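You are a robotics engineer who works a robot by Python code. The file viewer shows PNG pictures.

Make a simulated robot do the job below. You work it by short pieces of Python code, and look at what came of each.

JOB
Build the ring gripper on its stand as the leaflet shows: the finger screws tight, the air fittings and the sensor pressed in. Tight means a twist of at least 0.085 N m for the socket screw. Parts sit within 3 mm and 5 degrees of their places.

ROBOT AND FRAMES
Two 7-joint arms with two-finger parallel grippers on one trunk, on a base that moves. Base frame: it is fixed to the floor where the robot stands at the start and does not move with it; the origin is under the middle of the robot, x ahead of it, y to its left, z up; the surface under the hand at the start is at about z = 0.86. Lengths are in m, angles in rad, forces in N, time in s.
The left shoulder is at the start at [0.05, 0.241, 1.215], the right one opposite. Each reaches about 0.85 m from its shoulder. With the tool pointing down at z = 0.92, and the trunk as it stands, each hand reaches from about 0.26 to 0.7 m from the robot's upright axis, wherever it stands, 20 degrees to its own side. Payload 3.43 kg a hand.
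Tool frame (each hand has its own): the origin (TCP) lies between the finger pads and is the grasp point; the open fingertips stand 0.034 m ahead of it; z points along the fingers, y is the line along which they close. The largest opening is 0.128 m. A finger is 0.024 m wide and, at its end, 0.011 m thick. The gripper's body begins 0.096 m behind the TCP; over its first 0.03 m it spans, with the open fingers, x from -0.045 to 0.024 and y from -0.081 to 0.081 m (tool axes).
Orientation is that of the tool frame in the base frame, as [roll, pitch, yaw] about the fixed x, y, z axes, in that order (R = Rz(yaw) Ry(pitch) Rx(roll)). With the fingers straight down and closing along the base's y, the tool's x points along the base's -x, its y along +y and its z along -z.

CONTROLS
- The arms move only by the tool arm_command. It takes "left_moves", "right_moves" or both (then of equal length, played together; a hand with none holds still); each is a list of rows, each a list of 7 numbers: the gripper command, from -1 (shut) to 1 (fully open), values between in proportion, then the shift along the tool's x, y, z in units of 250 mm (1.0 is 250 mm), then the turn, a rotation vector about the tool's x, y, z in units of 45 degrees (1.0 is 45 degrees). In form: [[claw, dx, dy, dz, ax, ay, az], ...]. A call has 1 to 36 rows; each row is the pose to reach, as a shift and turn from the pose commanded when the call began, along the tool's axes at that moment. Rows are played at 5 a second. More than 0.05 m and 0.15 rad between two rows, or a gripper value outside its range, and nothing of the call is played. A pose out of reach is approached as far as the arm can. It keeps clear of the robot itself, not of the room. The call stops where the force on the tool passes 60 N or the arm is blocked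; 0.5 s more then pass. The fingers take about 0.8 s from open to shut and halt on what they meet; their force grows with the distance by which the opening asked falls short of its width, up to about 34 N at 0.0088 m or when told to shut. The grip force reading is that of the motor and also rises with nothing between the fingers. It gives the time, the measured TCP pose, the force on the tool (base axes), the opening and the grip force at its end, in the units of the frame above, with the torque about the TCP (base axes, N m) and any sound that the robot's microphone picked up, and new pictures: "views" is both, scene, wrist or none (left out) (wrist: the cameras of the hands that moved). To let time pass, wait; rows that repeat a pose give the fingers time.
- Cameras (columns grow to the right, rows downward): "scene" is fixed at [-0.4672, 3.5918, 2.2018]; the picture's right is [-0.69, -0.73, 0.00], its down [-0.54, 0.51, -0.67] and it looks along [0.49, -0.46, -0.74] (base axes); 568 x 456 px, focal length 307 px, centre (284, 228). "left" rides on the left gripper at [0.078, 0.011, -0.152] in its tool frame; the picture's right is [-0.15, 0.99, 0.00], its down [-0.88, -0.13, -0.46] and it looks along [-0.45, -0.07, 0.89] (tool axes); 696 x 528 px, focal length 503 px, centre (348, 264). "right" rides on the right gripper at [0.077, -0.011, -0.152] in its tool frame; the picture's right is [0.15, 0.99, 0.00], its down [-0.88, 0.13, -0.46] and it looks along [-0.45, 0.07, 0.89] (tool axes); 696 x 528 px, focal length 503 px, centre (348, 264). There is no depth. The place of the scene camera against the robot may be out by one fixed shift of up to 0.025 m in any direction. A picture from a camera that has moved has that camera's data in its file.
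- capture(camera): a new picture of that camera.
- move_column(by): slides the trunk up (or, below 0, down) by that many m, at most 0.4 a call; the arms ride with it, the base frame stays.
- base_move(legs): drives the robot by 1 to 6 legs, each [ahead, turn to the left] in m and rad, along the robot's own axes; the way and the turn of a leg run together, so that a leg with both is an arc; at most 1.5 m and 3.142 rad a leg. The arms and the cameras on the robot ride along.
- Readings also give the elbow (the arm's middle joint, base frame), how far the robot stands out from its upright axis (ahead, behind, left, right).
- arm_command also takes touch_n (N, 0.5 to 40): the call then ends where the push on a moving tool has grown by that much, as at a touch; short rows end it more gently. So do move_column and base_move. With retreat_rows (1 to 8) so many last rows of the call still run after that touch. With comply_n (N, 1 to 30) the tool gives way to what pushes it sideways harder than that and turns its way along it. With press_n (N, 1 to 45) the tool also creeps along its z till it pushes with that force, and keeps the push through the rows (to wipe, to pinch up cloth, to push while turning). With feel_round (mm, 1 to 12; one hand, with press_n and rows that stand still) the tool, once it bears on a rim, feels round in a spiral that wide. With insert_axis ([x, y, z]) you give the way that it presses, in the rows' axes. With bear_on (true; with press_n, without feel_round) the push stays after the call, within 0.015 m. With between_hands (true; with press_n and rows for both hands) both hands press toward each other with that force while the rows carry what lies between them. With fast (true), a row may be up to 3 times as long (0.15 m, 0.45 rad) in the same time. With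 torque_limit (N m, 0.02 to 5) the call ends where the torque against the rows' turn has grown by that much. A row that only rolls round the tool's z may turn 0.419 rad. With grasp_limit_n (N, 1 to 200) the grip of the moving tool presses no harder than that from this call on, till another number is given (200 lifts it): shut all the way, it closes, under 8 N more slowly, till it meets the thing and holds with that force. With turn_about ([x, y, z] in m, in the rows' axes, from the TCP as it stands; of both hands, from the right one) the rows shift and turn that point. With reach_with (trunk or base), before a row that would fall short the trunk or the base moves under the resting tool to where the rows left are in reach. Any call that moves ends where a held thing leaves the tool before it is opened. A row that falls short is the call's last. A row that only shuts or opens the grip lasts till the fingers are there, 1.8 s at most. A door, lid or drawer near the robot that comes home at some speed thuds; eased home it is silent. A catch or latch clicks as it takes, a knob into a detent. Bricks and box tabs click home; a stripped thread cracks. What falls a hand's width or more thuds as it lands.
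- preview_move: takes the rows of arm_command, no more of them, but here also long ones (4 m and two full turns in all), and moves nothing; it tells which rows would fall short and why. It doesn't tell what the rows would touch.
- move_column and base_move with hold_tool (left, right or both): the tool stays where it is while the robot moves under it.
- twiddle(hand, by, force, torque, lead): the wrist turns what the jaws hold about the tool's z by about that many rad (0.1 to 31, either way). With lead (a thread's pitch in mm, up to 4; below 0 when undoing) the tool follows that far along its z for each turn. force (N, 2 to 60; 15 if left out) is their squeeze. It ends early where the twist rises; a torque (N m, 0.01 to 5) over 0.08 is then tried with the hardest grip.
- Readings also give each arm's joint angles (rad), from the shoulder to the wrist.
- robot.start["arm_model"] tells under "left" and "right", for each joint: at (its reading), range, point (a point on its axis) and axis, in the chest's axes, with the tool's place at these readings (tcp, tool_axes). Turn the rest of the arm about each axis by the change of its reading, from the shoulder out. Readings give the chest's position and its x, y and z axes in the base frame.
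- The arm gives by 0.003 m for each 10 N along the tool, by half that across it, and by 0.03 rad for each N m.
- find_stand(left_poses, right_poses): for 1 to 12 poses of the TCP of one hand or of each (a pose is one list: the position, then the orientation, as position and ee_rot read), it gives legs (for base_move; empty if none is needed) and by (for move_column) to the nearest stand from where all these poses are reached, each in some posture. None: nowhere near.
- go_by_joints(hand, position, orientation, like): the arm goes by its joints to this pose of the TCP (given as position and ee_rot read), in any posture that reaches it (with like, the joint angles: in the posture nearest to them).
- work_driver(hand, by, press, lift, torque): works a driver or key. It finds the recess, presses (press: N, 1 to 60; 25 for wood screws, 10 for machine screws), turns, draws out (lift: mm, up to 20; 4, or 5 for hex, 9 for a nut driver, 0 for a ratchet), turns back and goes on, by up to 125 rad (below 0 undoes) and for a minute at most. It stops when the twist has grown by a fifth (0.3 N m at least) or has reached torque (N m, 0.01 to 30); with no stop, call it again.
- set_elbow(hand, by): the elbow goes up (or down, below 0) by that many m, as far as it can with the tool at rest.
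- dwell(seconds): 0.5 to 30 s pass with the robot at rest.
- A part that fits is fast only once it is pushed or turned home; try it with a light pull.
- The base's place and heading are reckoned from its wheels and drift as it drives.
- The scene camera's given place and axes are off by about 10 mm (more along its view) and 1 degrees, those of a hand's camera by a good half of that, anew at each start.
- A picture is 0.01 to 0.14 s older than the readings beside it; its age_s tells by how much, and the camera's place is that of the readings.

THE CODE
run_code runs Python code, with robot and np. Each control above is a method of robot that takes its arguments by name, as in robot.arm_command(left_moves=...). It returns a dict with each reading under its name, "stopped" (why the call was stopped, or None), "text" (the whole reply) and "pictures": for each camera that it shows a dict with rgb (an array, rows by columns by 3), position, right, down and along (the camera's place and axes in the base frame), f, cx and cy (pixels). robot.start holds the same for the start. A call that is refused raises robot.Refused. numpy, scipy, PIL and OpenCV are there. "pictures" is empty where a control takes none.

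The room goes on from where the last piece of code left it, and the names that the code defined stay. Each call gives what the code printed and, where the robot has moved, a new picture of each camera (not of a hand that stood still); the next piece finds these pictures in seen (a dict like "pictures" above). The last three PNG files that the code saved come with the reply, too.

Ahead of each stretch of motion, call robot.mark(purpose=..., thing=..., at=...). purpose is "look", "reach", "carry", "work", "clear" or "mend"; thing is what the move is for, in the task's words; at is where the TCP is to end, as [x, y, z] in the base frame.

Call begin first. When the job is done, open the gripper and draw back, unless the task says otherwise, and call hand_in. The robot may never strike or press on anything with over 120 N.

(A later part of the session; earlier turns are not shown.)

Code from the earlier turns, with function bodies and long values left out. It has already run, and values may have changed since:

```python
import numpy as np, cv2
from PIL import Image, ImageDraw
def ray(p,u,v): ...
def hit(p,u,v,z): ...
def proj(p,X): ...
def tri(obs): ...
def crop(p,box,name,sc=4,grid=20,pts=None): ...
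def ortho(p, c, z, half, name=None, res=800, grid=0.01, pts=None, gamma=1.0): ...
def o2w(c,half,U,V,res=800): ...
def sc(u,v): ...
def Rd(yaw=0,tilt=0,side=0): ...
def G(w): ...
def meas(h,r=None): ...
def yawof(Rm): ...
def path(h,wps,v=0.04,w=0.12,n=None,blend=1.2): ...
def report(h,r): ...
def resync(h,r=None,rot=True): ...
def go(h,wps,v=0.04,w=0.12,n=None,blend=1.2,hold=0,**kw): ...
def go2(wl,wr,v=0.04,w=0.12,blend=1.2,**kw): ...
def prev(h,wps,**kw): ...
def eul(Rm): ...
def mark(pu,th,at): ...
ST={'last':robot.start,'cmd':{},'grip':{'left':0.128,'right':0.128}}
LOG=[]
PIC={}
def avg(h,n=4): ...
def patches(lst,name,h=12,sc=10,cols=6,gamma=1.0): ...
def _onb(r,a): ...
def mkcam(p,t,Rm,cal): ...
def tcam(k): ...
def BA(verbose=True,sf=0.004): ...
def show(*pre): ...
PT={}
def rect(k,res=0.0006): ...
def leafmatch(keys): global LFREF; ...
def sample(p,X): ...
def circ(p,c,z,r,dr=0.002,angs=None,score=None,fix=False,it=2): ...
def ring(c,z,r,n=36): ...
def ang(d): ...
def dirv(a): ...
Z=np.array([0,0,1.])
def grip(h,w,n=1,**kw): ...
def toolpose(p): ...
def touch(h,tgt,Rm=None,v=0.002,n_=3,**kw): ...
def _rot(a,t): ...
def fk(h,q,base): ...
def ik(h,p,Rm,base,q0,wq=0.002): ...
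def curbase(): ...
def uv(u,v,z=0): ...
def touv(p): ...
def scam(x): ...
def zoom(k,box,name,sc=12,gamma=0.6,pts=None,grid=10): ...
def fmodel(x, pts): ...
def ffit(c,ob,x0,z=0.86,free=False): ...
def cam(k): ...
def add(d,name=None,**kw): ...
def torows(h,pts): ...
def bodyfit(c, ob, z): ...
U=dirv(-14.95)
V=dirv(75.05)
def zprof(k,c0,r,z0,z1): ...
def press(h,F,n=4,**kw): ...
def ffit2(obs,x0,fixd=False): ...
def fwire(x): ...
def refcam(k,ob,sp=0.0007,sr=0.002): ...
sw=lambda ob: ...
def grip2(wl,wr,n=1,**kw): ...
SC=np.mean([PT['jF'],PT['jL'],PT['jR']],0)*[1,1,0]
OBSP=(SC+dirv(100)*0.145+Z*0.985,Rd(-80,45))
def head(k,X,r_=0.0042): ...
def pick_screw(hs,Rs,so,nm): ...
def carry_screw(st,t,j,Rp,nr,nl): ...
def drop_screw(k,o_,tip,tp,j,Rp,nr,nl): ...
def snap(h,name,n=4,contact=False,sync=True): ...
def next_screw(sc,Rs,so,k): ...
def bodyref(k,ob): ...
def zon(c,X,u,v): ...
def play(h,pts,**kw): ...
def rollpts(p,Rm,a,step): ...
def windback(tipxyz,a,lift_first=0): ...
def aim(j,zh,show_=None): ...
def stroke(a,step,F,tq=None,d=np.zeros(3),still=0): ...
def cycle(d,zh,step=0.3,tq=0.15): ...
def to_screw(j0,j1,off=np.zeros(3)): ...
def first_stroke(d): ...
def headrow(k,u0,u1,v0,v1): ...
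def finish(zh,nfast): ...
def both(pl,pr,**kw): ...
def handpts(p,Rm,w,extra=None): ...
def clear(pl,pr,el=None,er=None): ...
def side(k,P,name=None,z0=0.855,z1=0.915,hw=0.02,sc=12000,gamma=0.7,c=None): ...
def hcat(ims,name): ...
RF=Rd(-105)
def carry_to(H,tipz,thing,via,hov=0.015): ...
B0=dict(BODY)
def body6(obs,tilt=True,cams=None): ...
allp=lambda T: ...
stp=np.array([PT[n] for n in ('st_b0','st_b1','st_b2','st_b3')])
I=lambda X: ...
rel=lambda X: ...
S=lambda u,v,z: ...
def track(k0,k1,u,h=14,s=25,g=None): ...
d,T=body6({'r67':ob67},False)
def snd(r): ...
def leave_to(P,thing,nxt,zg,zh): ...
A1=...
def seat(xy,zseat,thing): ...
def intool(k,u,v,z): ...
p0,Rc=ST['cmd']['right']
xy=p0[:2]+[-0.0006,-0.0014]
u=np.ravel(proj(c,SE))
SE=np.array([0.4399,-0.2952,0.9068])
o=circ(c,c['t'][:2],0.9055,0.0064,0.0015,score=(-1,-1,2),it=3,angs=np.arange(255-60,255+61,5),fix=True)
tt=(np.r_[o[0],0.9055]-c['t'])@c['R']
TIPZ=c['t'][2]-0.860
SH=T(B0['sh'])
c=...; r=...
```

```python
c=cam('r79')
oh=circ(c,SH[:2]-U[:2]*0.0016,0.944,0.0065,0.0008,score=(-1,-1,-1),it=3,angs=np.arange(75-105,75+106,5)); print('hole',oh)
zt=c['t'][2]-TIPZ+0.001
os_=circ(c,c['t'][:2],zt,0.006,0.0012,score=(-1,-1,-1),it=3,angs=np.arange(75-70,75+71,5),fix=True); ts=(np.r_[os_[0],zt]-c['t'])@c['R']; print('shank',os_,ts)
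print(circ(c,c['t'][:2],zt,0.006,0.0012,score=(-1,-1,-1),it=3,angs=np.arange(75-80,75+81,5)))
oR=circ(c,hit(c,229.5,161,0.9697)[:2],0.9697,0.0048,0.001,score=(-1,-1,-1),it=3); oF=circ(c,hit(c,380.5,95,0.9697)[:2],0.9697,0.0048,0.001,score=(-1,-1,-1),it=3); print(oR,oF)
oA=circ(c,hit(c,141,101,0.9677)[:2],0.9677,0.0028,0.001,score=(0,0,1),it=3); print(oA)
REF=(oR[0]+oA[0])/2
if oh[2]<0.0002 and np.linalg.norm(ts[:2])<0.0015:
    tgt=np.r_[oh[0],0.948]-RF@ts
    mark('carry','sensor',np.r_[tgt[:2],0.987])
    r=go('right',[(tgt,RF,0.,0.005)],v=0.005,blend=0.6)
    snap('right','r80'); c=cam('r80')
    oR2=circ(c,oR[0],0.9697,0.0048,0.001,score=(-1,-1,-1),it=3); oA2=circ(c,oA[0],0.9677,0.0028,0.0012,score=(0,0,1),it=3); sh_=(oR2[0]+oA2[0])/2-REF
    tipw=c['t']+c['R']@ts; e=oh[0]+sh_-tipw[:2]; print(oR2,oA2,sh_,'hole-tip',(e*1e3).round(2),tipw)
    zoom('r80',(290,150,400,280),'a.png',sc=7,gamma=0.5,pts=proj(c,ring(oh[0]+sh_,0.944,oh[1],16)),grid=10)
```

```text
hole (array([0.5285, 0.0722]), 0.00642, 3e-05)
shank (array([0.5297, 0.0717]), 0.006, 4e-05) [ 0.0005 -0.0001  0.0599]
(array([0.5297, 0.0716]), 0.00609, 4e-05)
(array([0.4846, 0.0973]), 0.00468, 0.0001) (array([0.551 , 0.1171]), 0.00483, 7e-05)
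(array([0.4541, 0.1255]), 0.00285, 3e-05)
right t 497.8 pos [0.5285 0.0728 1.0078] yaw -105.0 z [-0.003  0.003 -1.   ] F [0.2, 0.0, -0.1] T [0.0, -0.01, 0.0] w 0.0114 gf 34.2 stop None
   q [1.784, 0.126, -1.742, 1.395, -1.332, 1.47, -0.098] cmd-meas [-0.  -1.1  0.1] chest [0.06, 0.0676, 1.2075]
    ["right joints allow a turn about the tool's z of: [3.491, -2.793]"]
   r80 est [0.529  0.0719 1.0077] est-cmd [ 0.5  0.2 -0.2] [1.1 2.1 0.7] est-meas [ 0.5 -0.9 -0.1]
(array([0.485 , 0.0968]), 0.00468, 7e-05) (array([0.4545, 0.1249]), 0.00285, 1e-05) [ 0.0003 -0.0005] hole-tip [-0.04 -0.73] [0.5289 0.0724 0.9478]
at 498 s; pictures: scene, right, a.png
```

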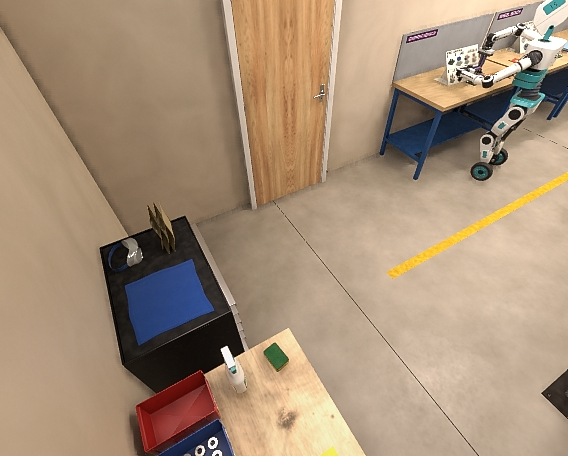

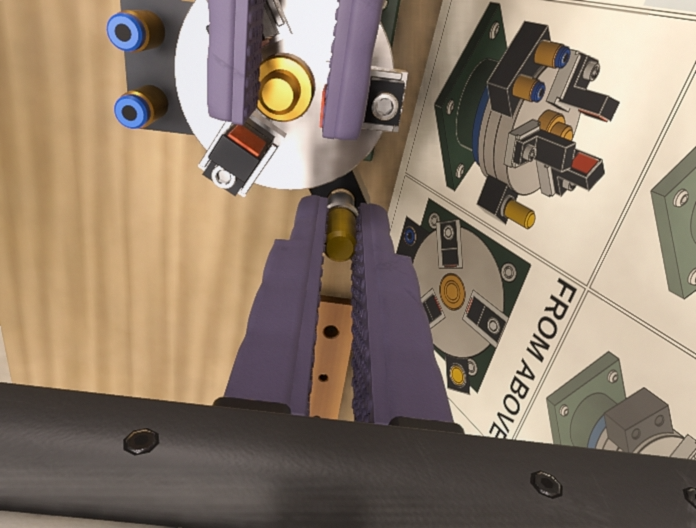

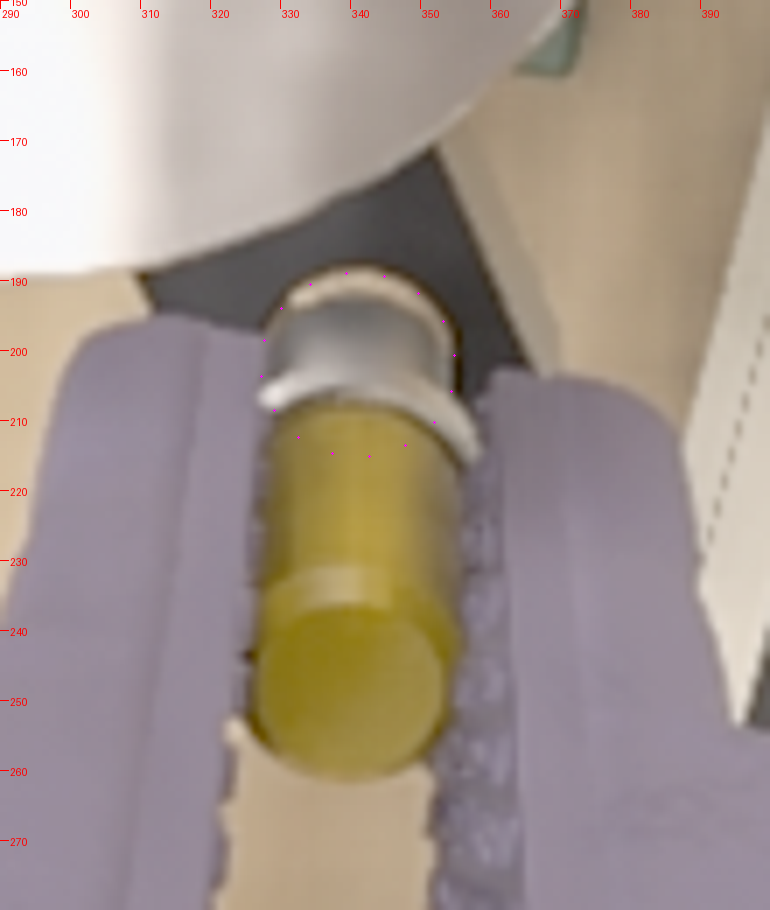

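```python
p0,Rc=ST['cmd']['right']
print(seat(p0[:2]+[0,-0.0003],0.9868,'sensor'))
snap('right','r81',contact=True,sync=False); snap('left','l153',contact=True,sync=False); zoom('l153',(60,0,460,260),'a.png',sc=3,gamma=0.7,grid=20)
```

```text
right t 500.2 pos [0.5296 0.0717 0.9856] yaw -105.1 z [ 0.001 -0.003 -1.   ] F [-1.1, -2.3, 0.2] T [-0.06, 0.01, -0.02] w 0.0114 gf 34.1 stop None
   q [1.763, 0.122, -1.782, 1.403, -1.349, 1.422, -0.089] cmd-meas [-0.6 -0.1  0.2] chest [0.0599, 0.0675, 1.2076]
    ["right joints allow a turn about the tool's z of: [3.491, -2.793]"]
   left F [-0.8, 1.2, 14.3] [0.5277, 0.154, 1.0045] []
right t 501.6 pos [0.5286 0.0715 0.9842] yaw -105.1 z [ 0.004  0.001 -1.   ] F [-1.5, -5.0, 19.5] T [-0.11, 0.11, 0.03] w 0.0114 gf 34.3 stop None
   q [1.758, 0.124, -1.782, 1.405, -1.354, 1.419, -0.089] cmd-meas [0.4 0.1 1.6] chest [0.0583, 0.067, 1.2075]
    ["right joints allow a turn about the tool's z of: [3.142, -2.793]", 'heard: snap']
   left F [0.7, 1.2, 13.2] [0.5275, 0.154, 1.0046] ['heard: snap']
right t 503.1 pos [0.5287 0.0716 0.9843] yaw -105.1 z [ 0.003 -0.001 -1.   ] F [0.1, -2.2, -2.3] T [-0.03, -0.01, -0.01] w 0.0114 gf 34.5 stop None
   q [1.759, 0.126, -1.782, 1.408, -1.354, 1.421, -0.087] cmd-meas [ 0.3 -0.   1.4] chest [0.0594, 0.068, 1.2064]
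    ["right joints allow a turn about the tool's z of: [3.142, -2.793]"]
   left F [-1.0, 1.6, 14.4] [0.5277, 0.1541, 1.0045] []
True 0.9842 0.9843
True
   r81 est [0.5288 0.0716 0.9846] est-cmd [-0.2 -0.  -1.1] [-1.9 -3.  -0.7] est-meas [ 0.1 -0.   0.3]
   l153 est [0.5281 0.1536 1.0047] est-cmd [ 0.2 -0.6 -0.3] [-4.1  0.6 -0.9] est-meas [ 0.4 -0.5  0.2]
at 503 s; pictures: scene, right, a.png
```

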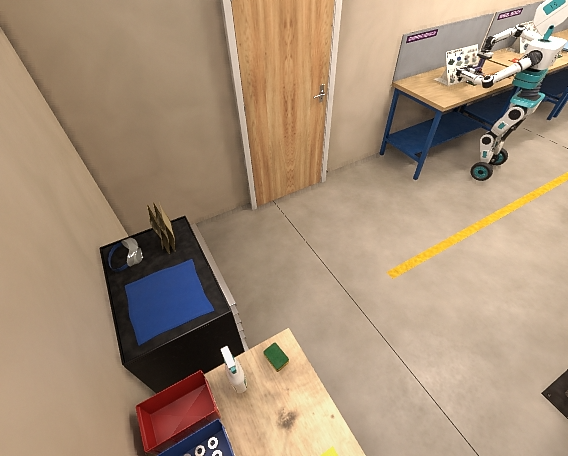

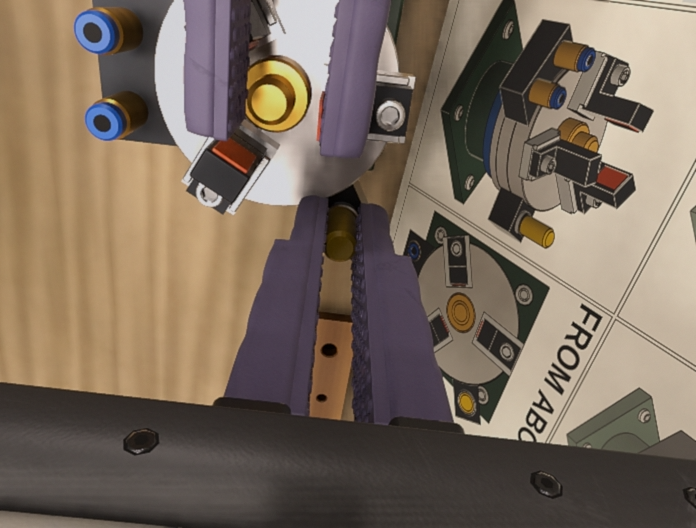

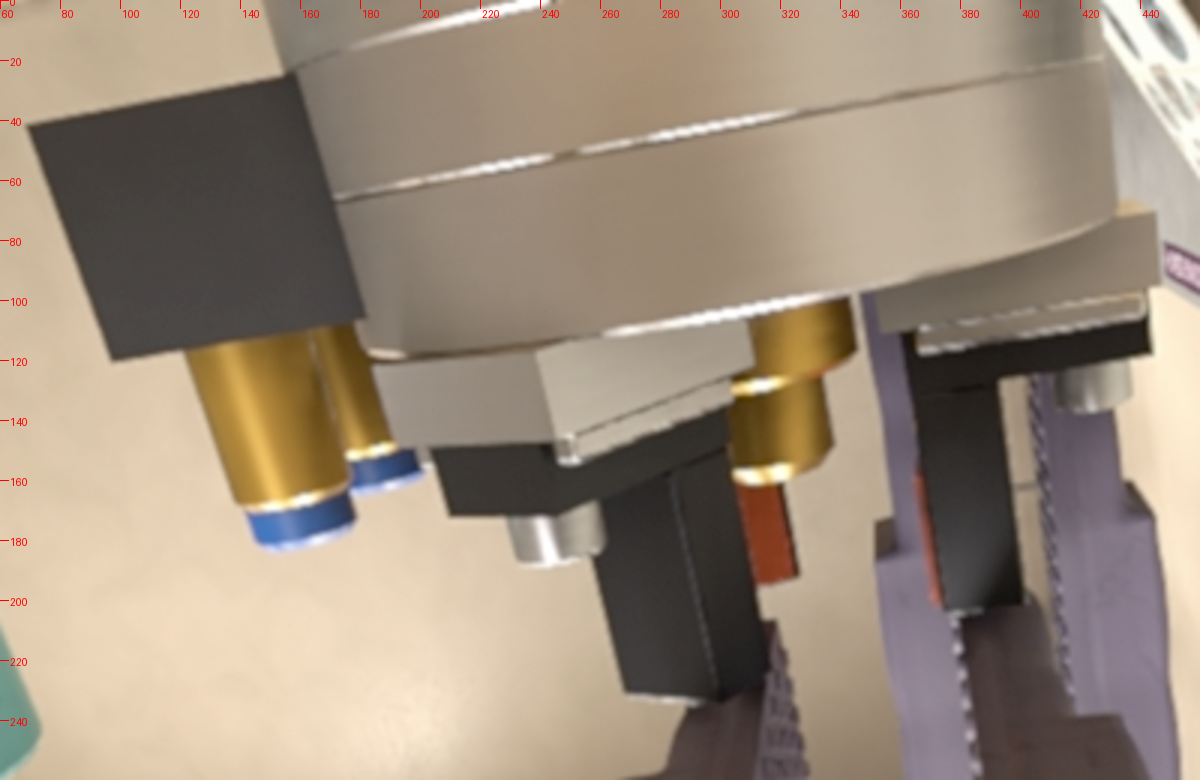

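```python
p0,Rc=ST['cmd']['right']; pL,RLc=ST['cmd']['left']
endR=np.array([0.44,0.07,1.15]); endL=OBSP[0]+V*0.035+Z*0.025
mark('clear','sensor and ring gripper',endR)
r=grip('right',0.022,1); assert r['right_gripper_width']>0.018
pr=path('right',[(p0+Z*0.032,Rc,0.022,0.01),(p0+Z*0.09,RF,0.022,0.02),(endR,RF,0.11,0.02)],v=0.025)
pl=path('left',[(pL+Z*0.025,RLc,0.022,0.007),(pL+Z*0.03+V*0.07,RLc,0.022,0.02),(endL,OBSP[1],0.128,0.02)],v=0.025,w=0.1)
clear(pl,pr)
r=both(pl,pr); snd(r)
snap('right','r82'); snap('left','l154')
c=cam('r82'); cl=cam('l154'); print(proj(c,allp(I)[:7]).round(1),proj(cl,allp(I)[:7]).round(1))
u=np.ravel(proj(c,SC+Z*0.94)).astype(int); zoom('r82',(u[0]-120,u[1]-105,u[0]+100,u[1]+115),'a.png',sc=5,gamma=0.8,pts=proj(c,np.r_[allp(I),stp]),grid=20)
u=np.ravel(proj(cl,SC+Z*0.93)).astype(int); zoom('l154',(u[0]-115,u[1]-130,u[0]+95,u[1]+100),'b.png',sc=5,gamma=0.7,pts=proj(cl,np.r_[allp(I),stp]),grid=20)
```

```text
right t 503.9 pos [0.5286 0.0727 0.9848] yaw -105.0 z [ 0.003 -0.001 -1.   ] F [0.6, 0.4, -0.2] T [-0.01, -0.01, 0.02] w 0.0225 gf 0.1 stop None
   q [1.761, 0.124, -1.78, 1.408, -1.354, 1.421, -0.086] cmd-meas [ 0.4 -1.1  0.9] chest [0.0593, 0.0682, 1.2065]
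    ["right joints allow a turn about the tool's z of: [3.142, -2.793]"]
clear [33, 33, 33, 33, 39, 51, 70, 90, 108, 123, 137, 153, 169, 182, 189, 195, 200, 204, 206]
left t 508.9 pos [0.4953 0.3027 1.0048] yaw -80.2 z [ 0.117 -0.678 -0.726] F [0.7, 0.7, 1.2] T [0.01, -0.01, 0.0] w 0.128 gf 0.0 stop None
   q [0.878, 1.321, -0.878, 1.908, 2.026, -1.154, -0.958] cmd-meas [1.1 0.1 5.2] chest [0.0622, 0.0664, 1.2075]
    ["left joints allow a turn about the tool's z of: [2.094, -4.014]", "right joints allow a turn about the tool's z of: [3.665, -3.142]"]
right t 508.9 pos [0.4402 0.0684 1.1485] yaw -105.1 z [ 0.004  0.001 -1.   ] F [-0.1, 0.5, -0.6] T [-0.01, -0.01, 0.02] w 0.1097 gf 0.0 stop None
   q [2.056, 0.197, -1.56, 1.616, -1.093, 1.651, 0.106] cmd-meas [-0.2  1.6  1.5] chest [0.0622, 0.0664, 1.2075]
    ["left joints allow a turn about the tool's z of: [2.094, -4.014]", "right joints allow a turn about the tool's z of: [3.665, -3.142]"]
   left F [0.7, 0.7, 1.2] [0.4953, 0.3027, 1.0048] []
   r82 est [0.4402 0.0695 1.1497] est-cmd [ 0.2 -0.5 -0.3] [ 0.1 -2.1 -1.1] est-meas [0.  1.1 1.2]
   l154 est [0.4959 0.3027 1.0041] est-cmd [-0.5 -0.2 -5.9] [27.   5.4 -2.4] est-meas [ 0.6 -0.  -0.7]
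[[360.5  -4.7]
 [354.2  43. ]
 [466.2 115.6]
 [449.5  35.3]
 [512.5  45.4]
 [429.2 -35.8]
 [406.   89.4]] [[276.5 260.6]
 [269.3 275.2]
 [364.3 290.8]
 [354.1 305.7]
 [405.5 303.4]
 [341.8 288.7]
 [314.2 317.3]]
at 509 s; pictures: scene, right, left, a.png, b.png
```

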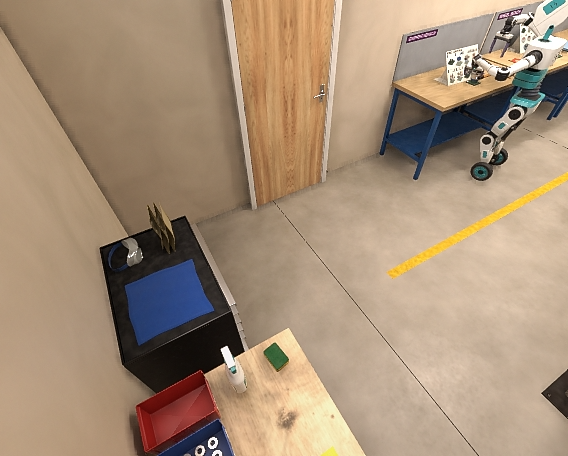

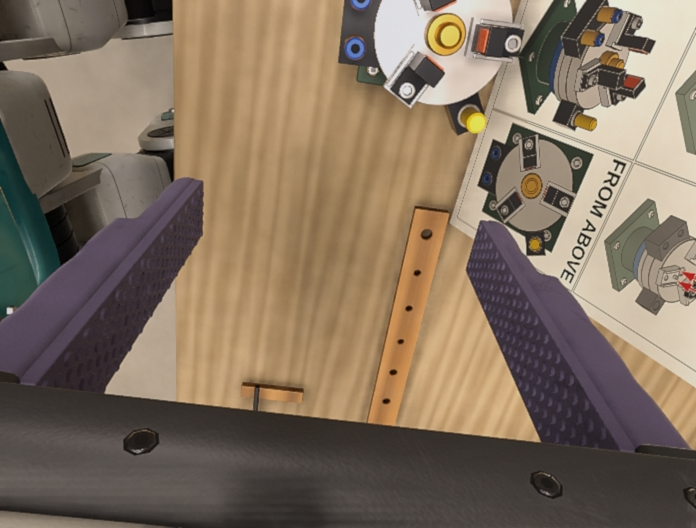

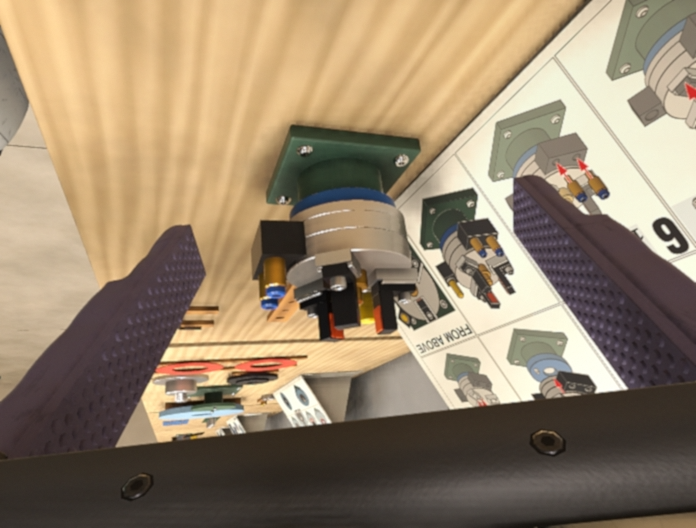

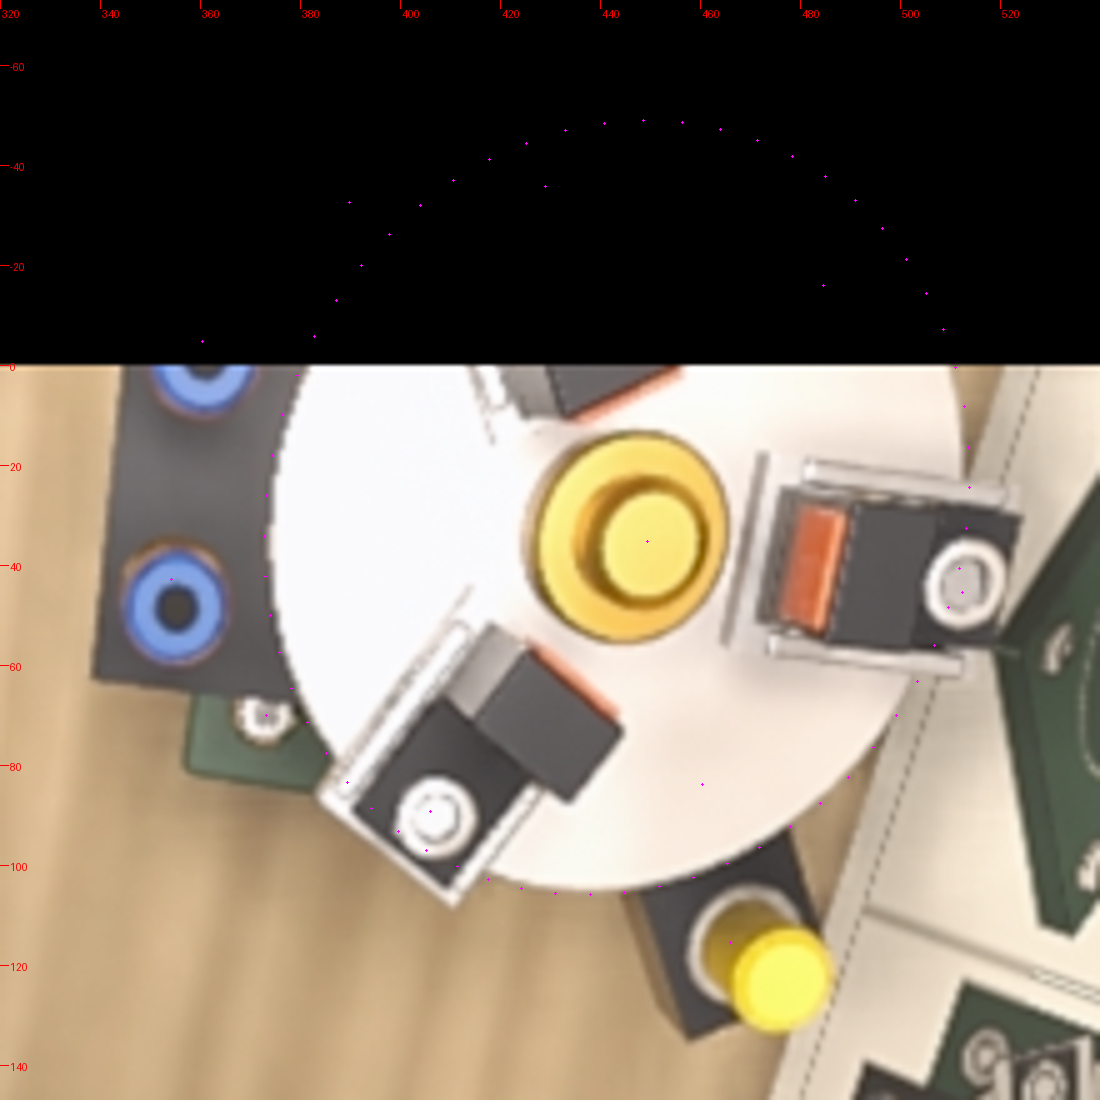

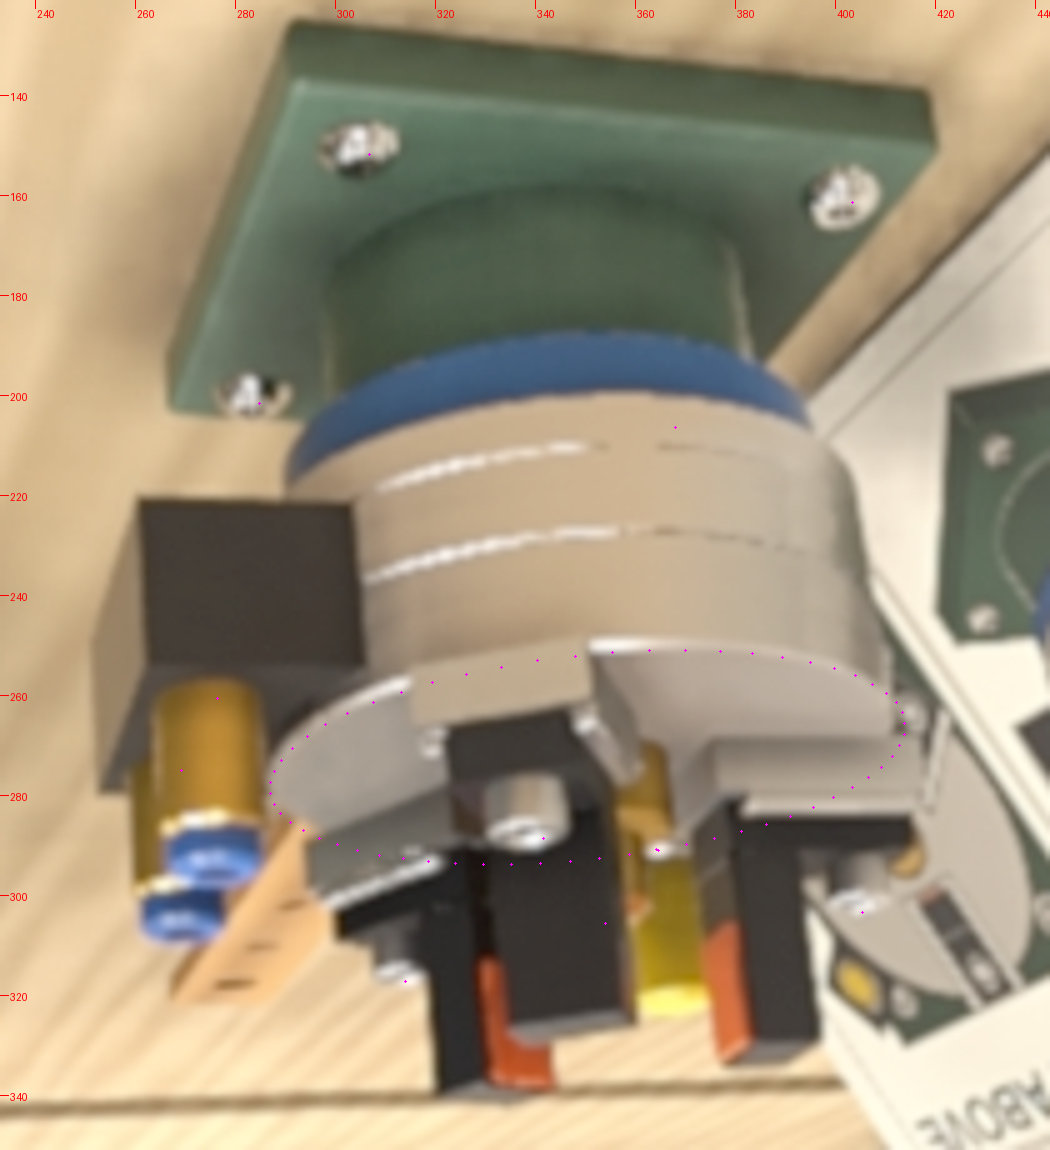

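```python
cl=refcam('l154',{'st_b1':(304.7,151.2),'st_b2':(401.7,161.2),'st_b0':(283.3,200.6)},sp=0.0012,sr=0.004); c=cam('r82')
ob={'r82':{'hF':(513,43.5),'hR':(407.2,90.4),'ctr':(450.2,35.7)},'l154':{'hL':(338.6,287.5),'hF':(404.5,301.2),'hR':(312.5,315)}}
d,Tf=body6(ob,cams={'l154':cl})
for n,a,b in [('fitting a2 top',(355,48.3),(269,304.8)),('sensor top',(477,123),(367.3,321))]:
    X=tri([(c,*a),(cl,*b)]); print(n,X,rel(X[0]))
print('holes',rel(Tf(B0['a2'])),rel(Tf(B0['sh'])))
hcat([Image.fromarray(PIC['r81']['rgb'][170:270,475:575]).resize((600,600),Image.BICUBIC),Image.fromarray(PIC['r82']['rgb'][70:170,420:520]).resize((600,600),Image.BICUBIC)],'a.png')
print('peak force',max(max(np.linalg.norm(r['left_ft_force']),np.linalg.norm(r['right_ft_force'])) for r in LOG))
print([(r['time_s'],l) for r in LOG for l in r['text'].split('\n') if l.startswith('heard')])
```

```text
ref l154 [ 1.1  0.1  0.3 -1.4  0.4  1.9] [ 0.3  0.1  0.  -0.3 -0.1  0.3]
['r82', 'l154'] du,dv,dz mm [ 0.3  0.6 -0.9] rot about U,V,Z deg [0.69 0.03 1.33] [-0.   0.4  0.2 -0.2 -0.5 -0.2 -0.1  0.  -0.4  0.1  0.8  0. ]
fitting a2 top (array([0.4548, 0.1252, 0.9656]), [0.0, 0.0]) [-0.0556 -0.0159  0.9656]
sensor top (array([0.5291, 0.0715, 0.9706]), [0.0002, 0.0002]) [ 0.0301 -0.0486  0.9706]
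holes [-0.0553 -0.0152  0.9427] [ 0.0303 -0.0481  0.9428]
peak force 20.18662923818635
[(458.5, 'heard: snap'), (479.6, 'heard: snap'), (501.6, 'heard: snap')]
at 509 s; pictures: a.png
```

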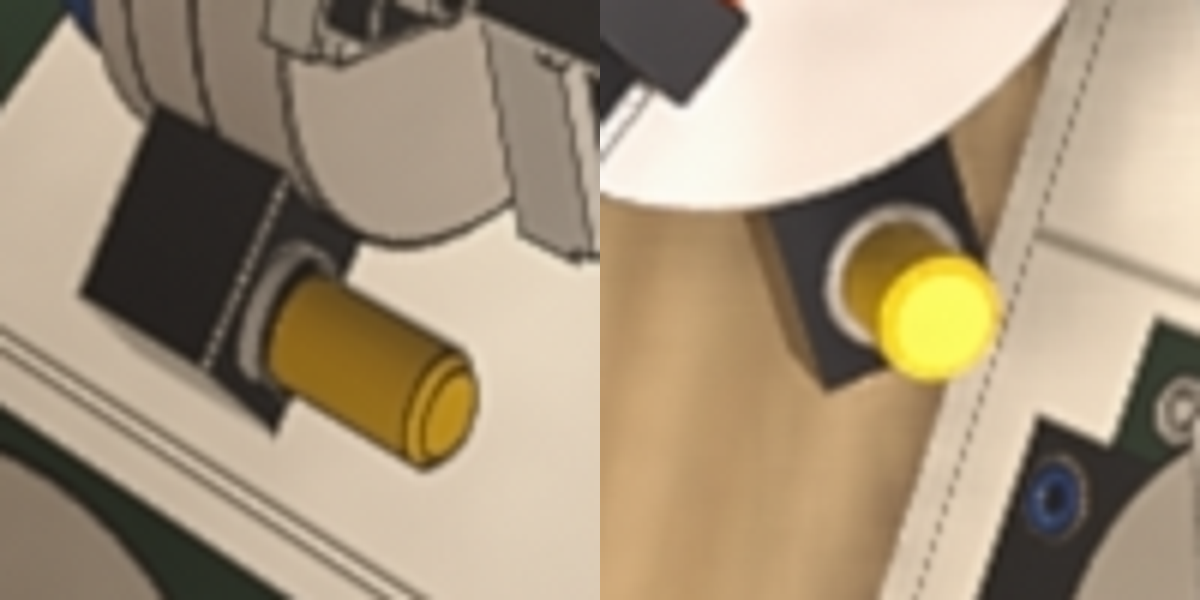

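Request:
hand_in()

```text
Handed in.
```

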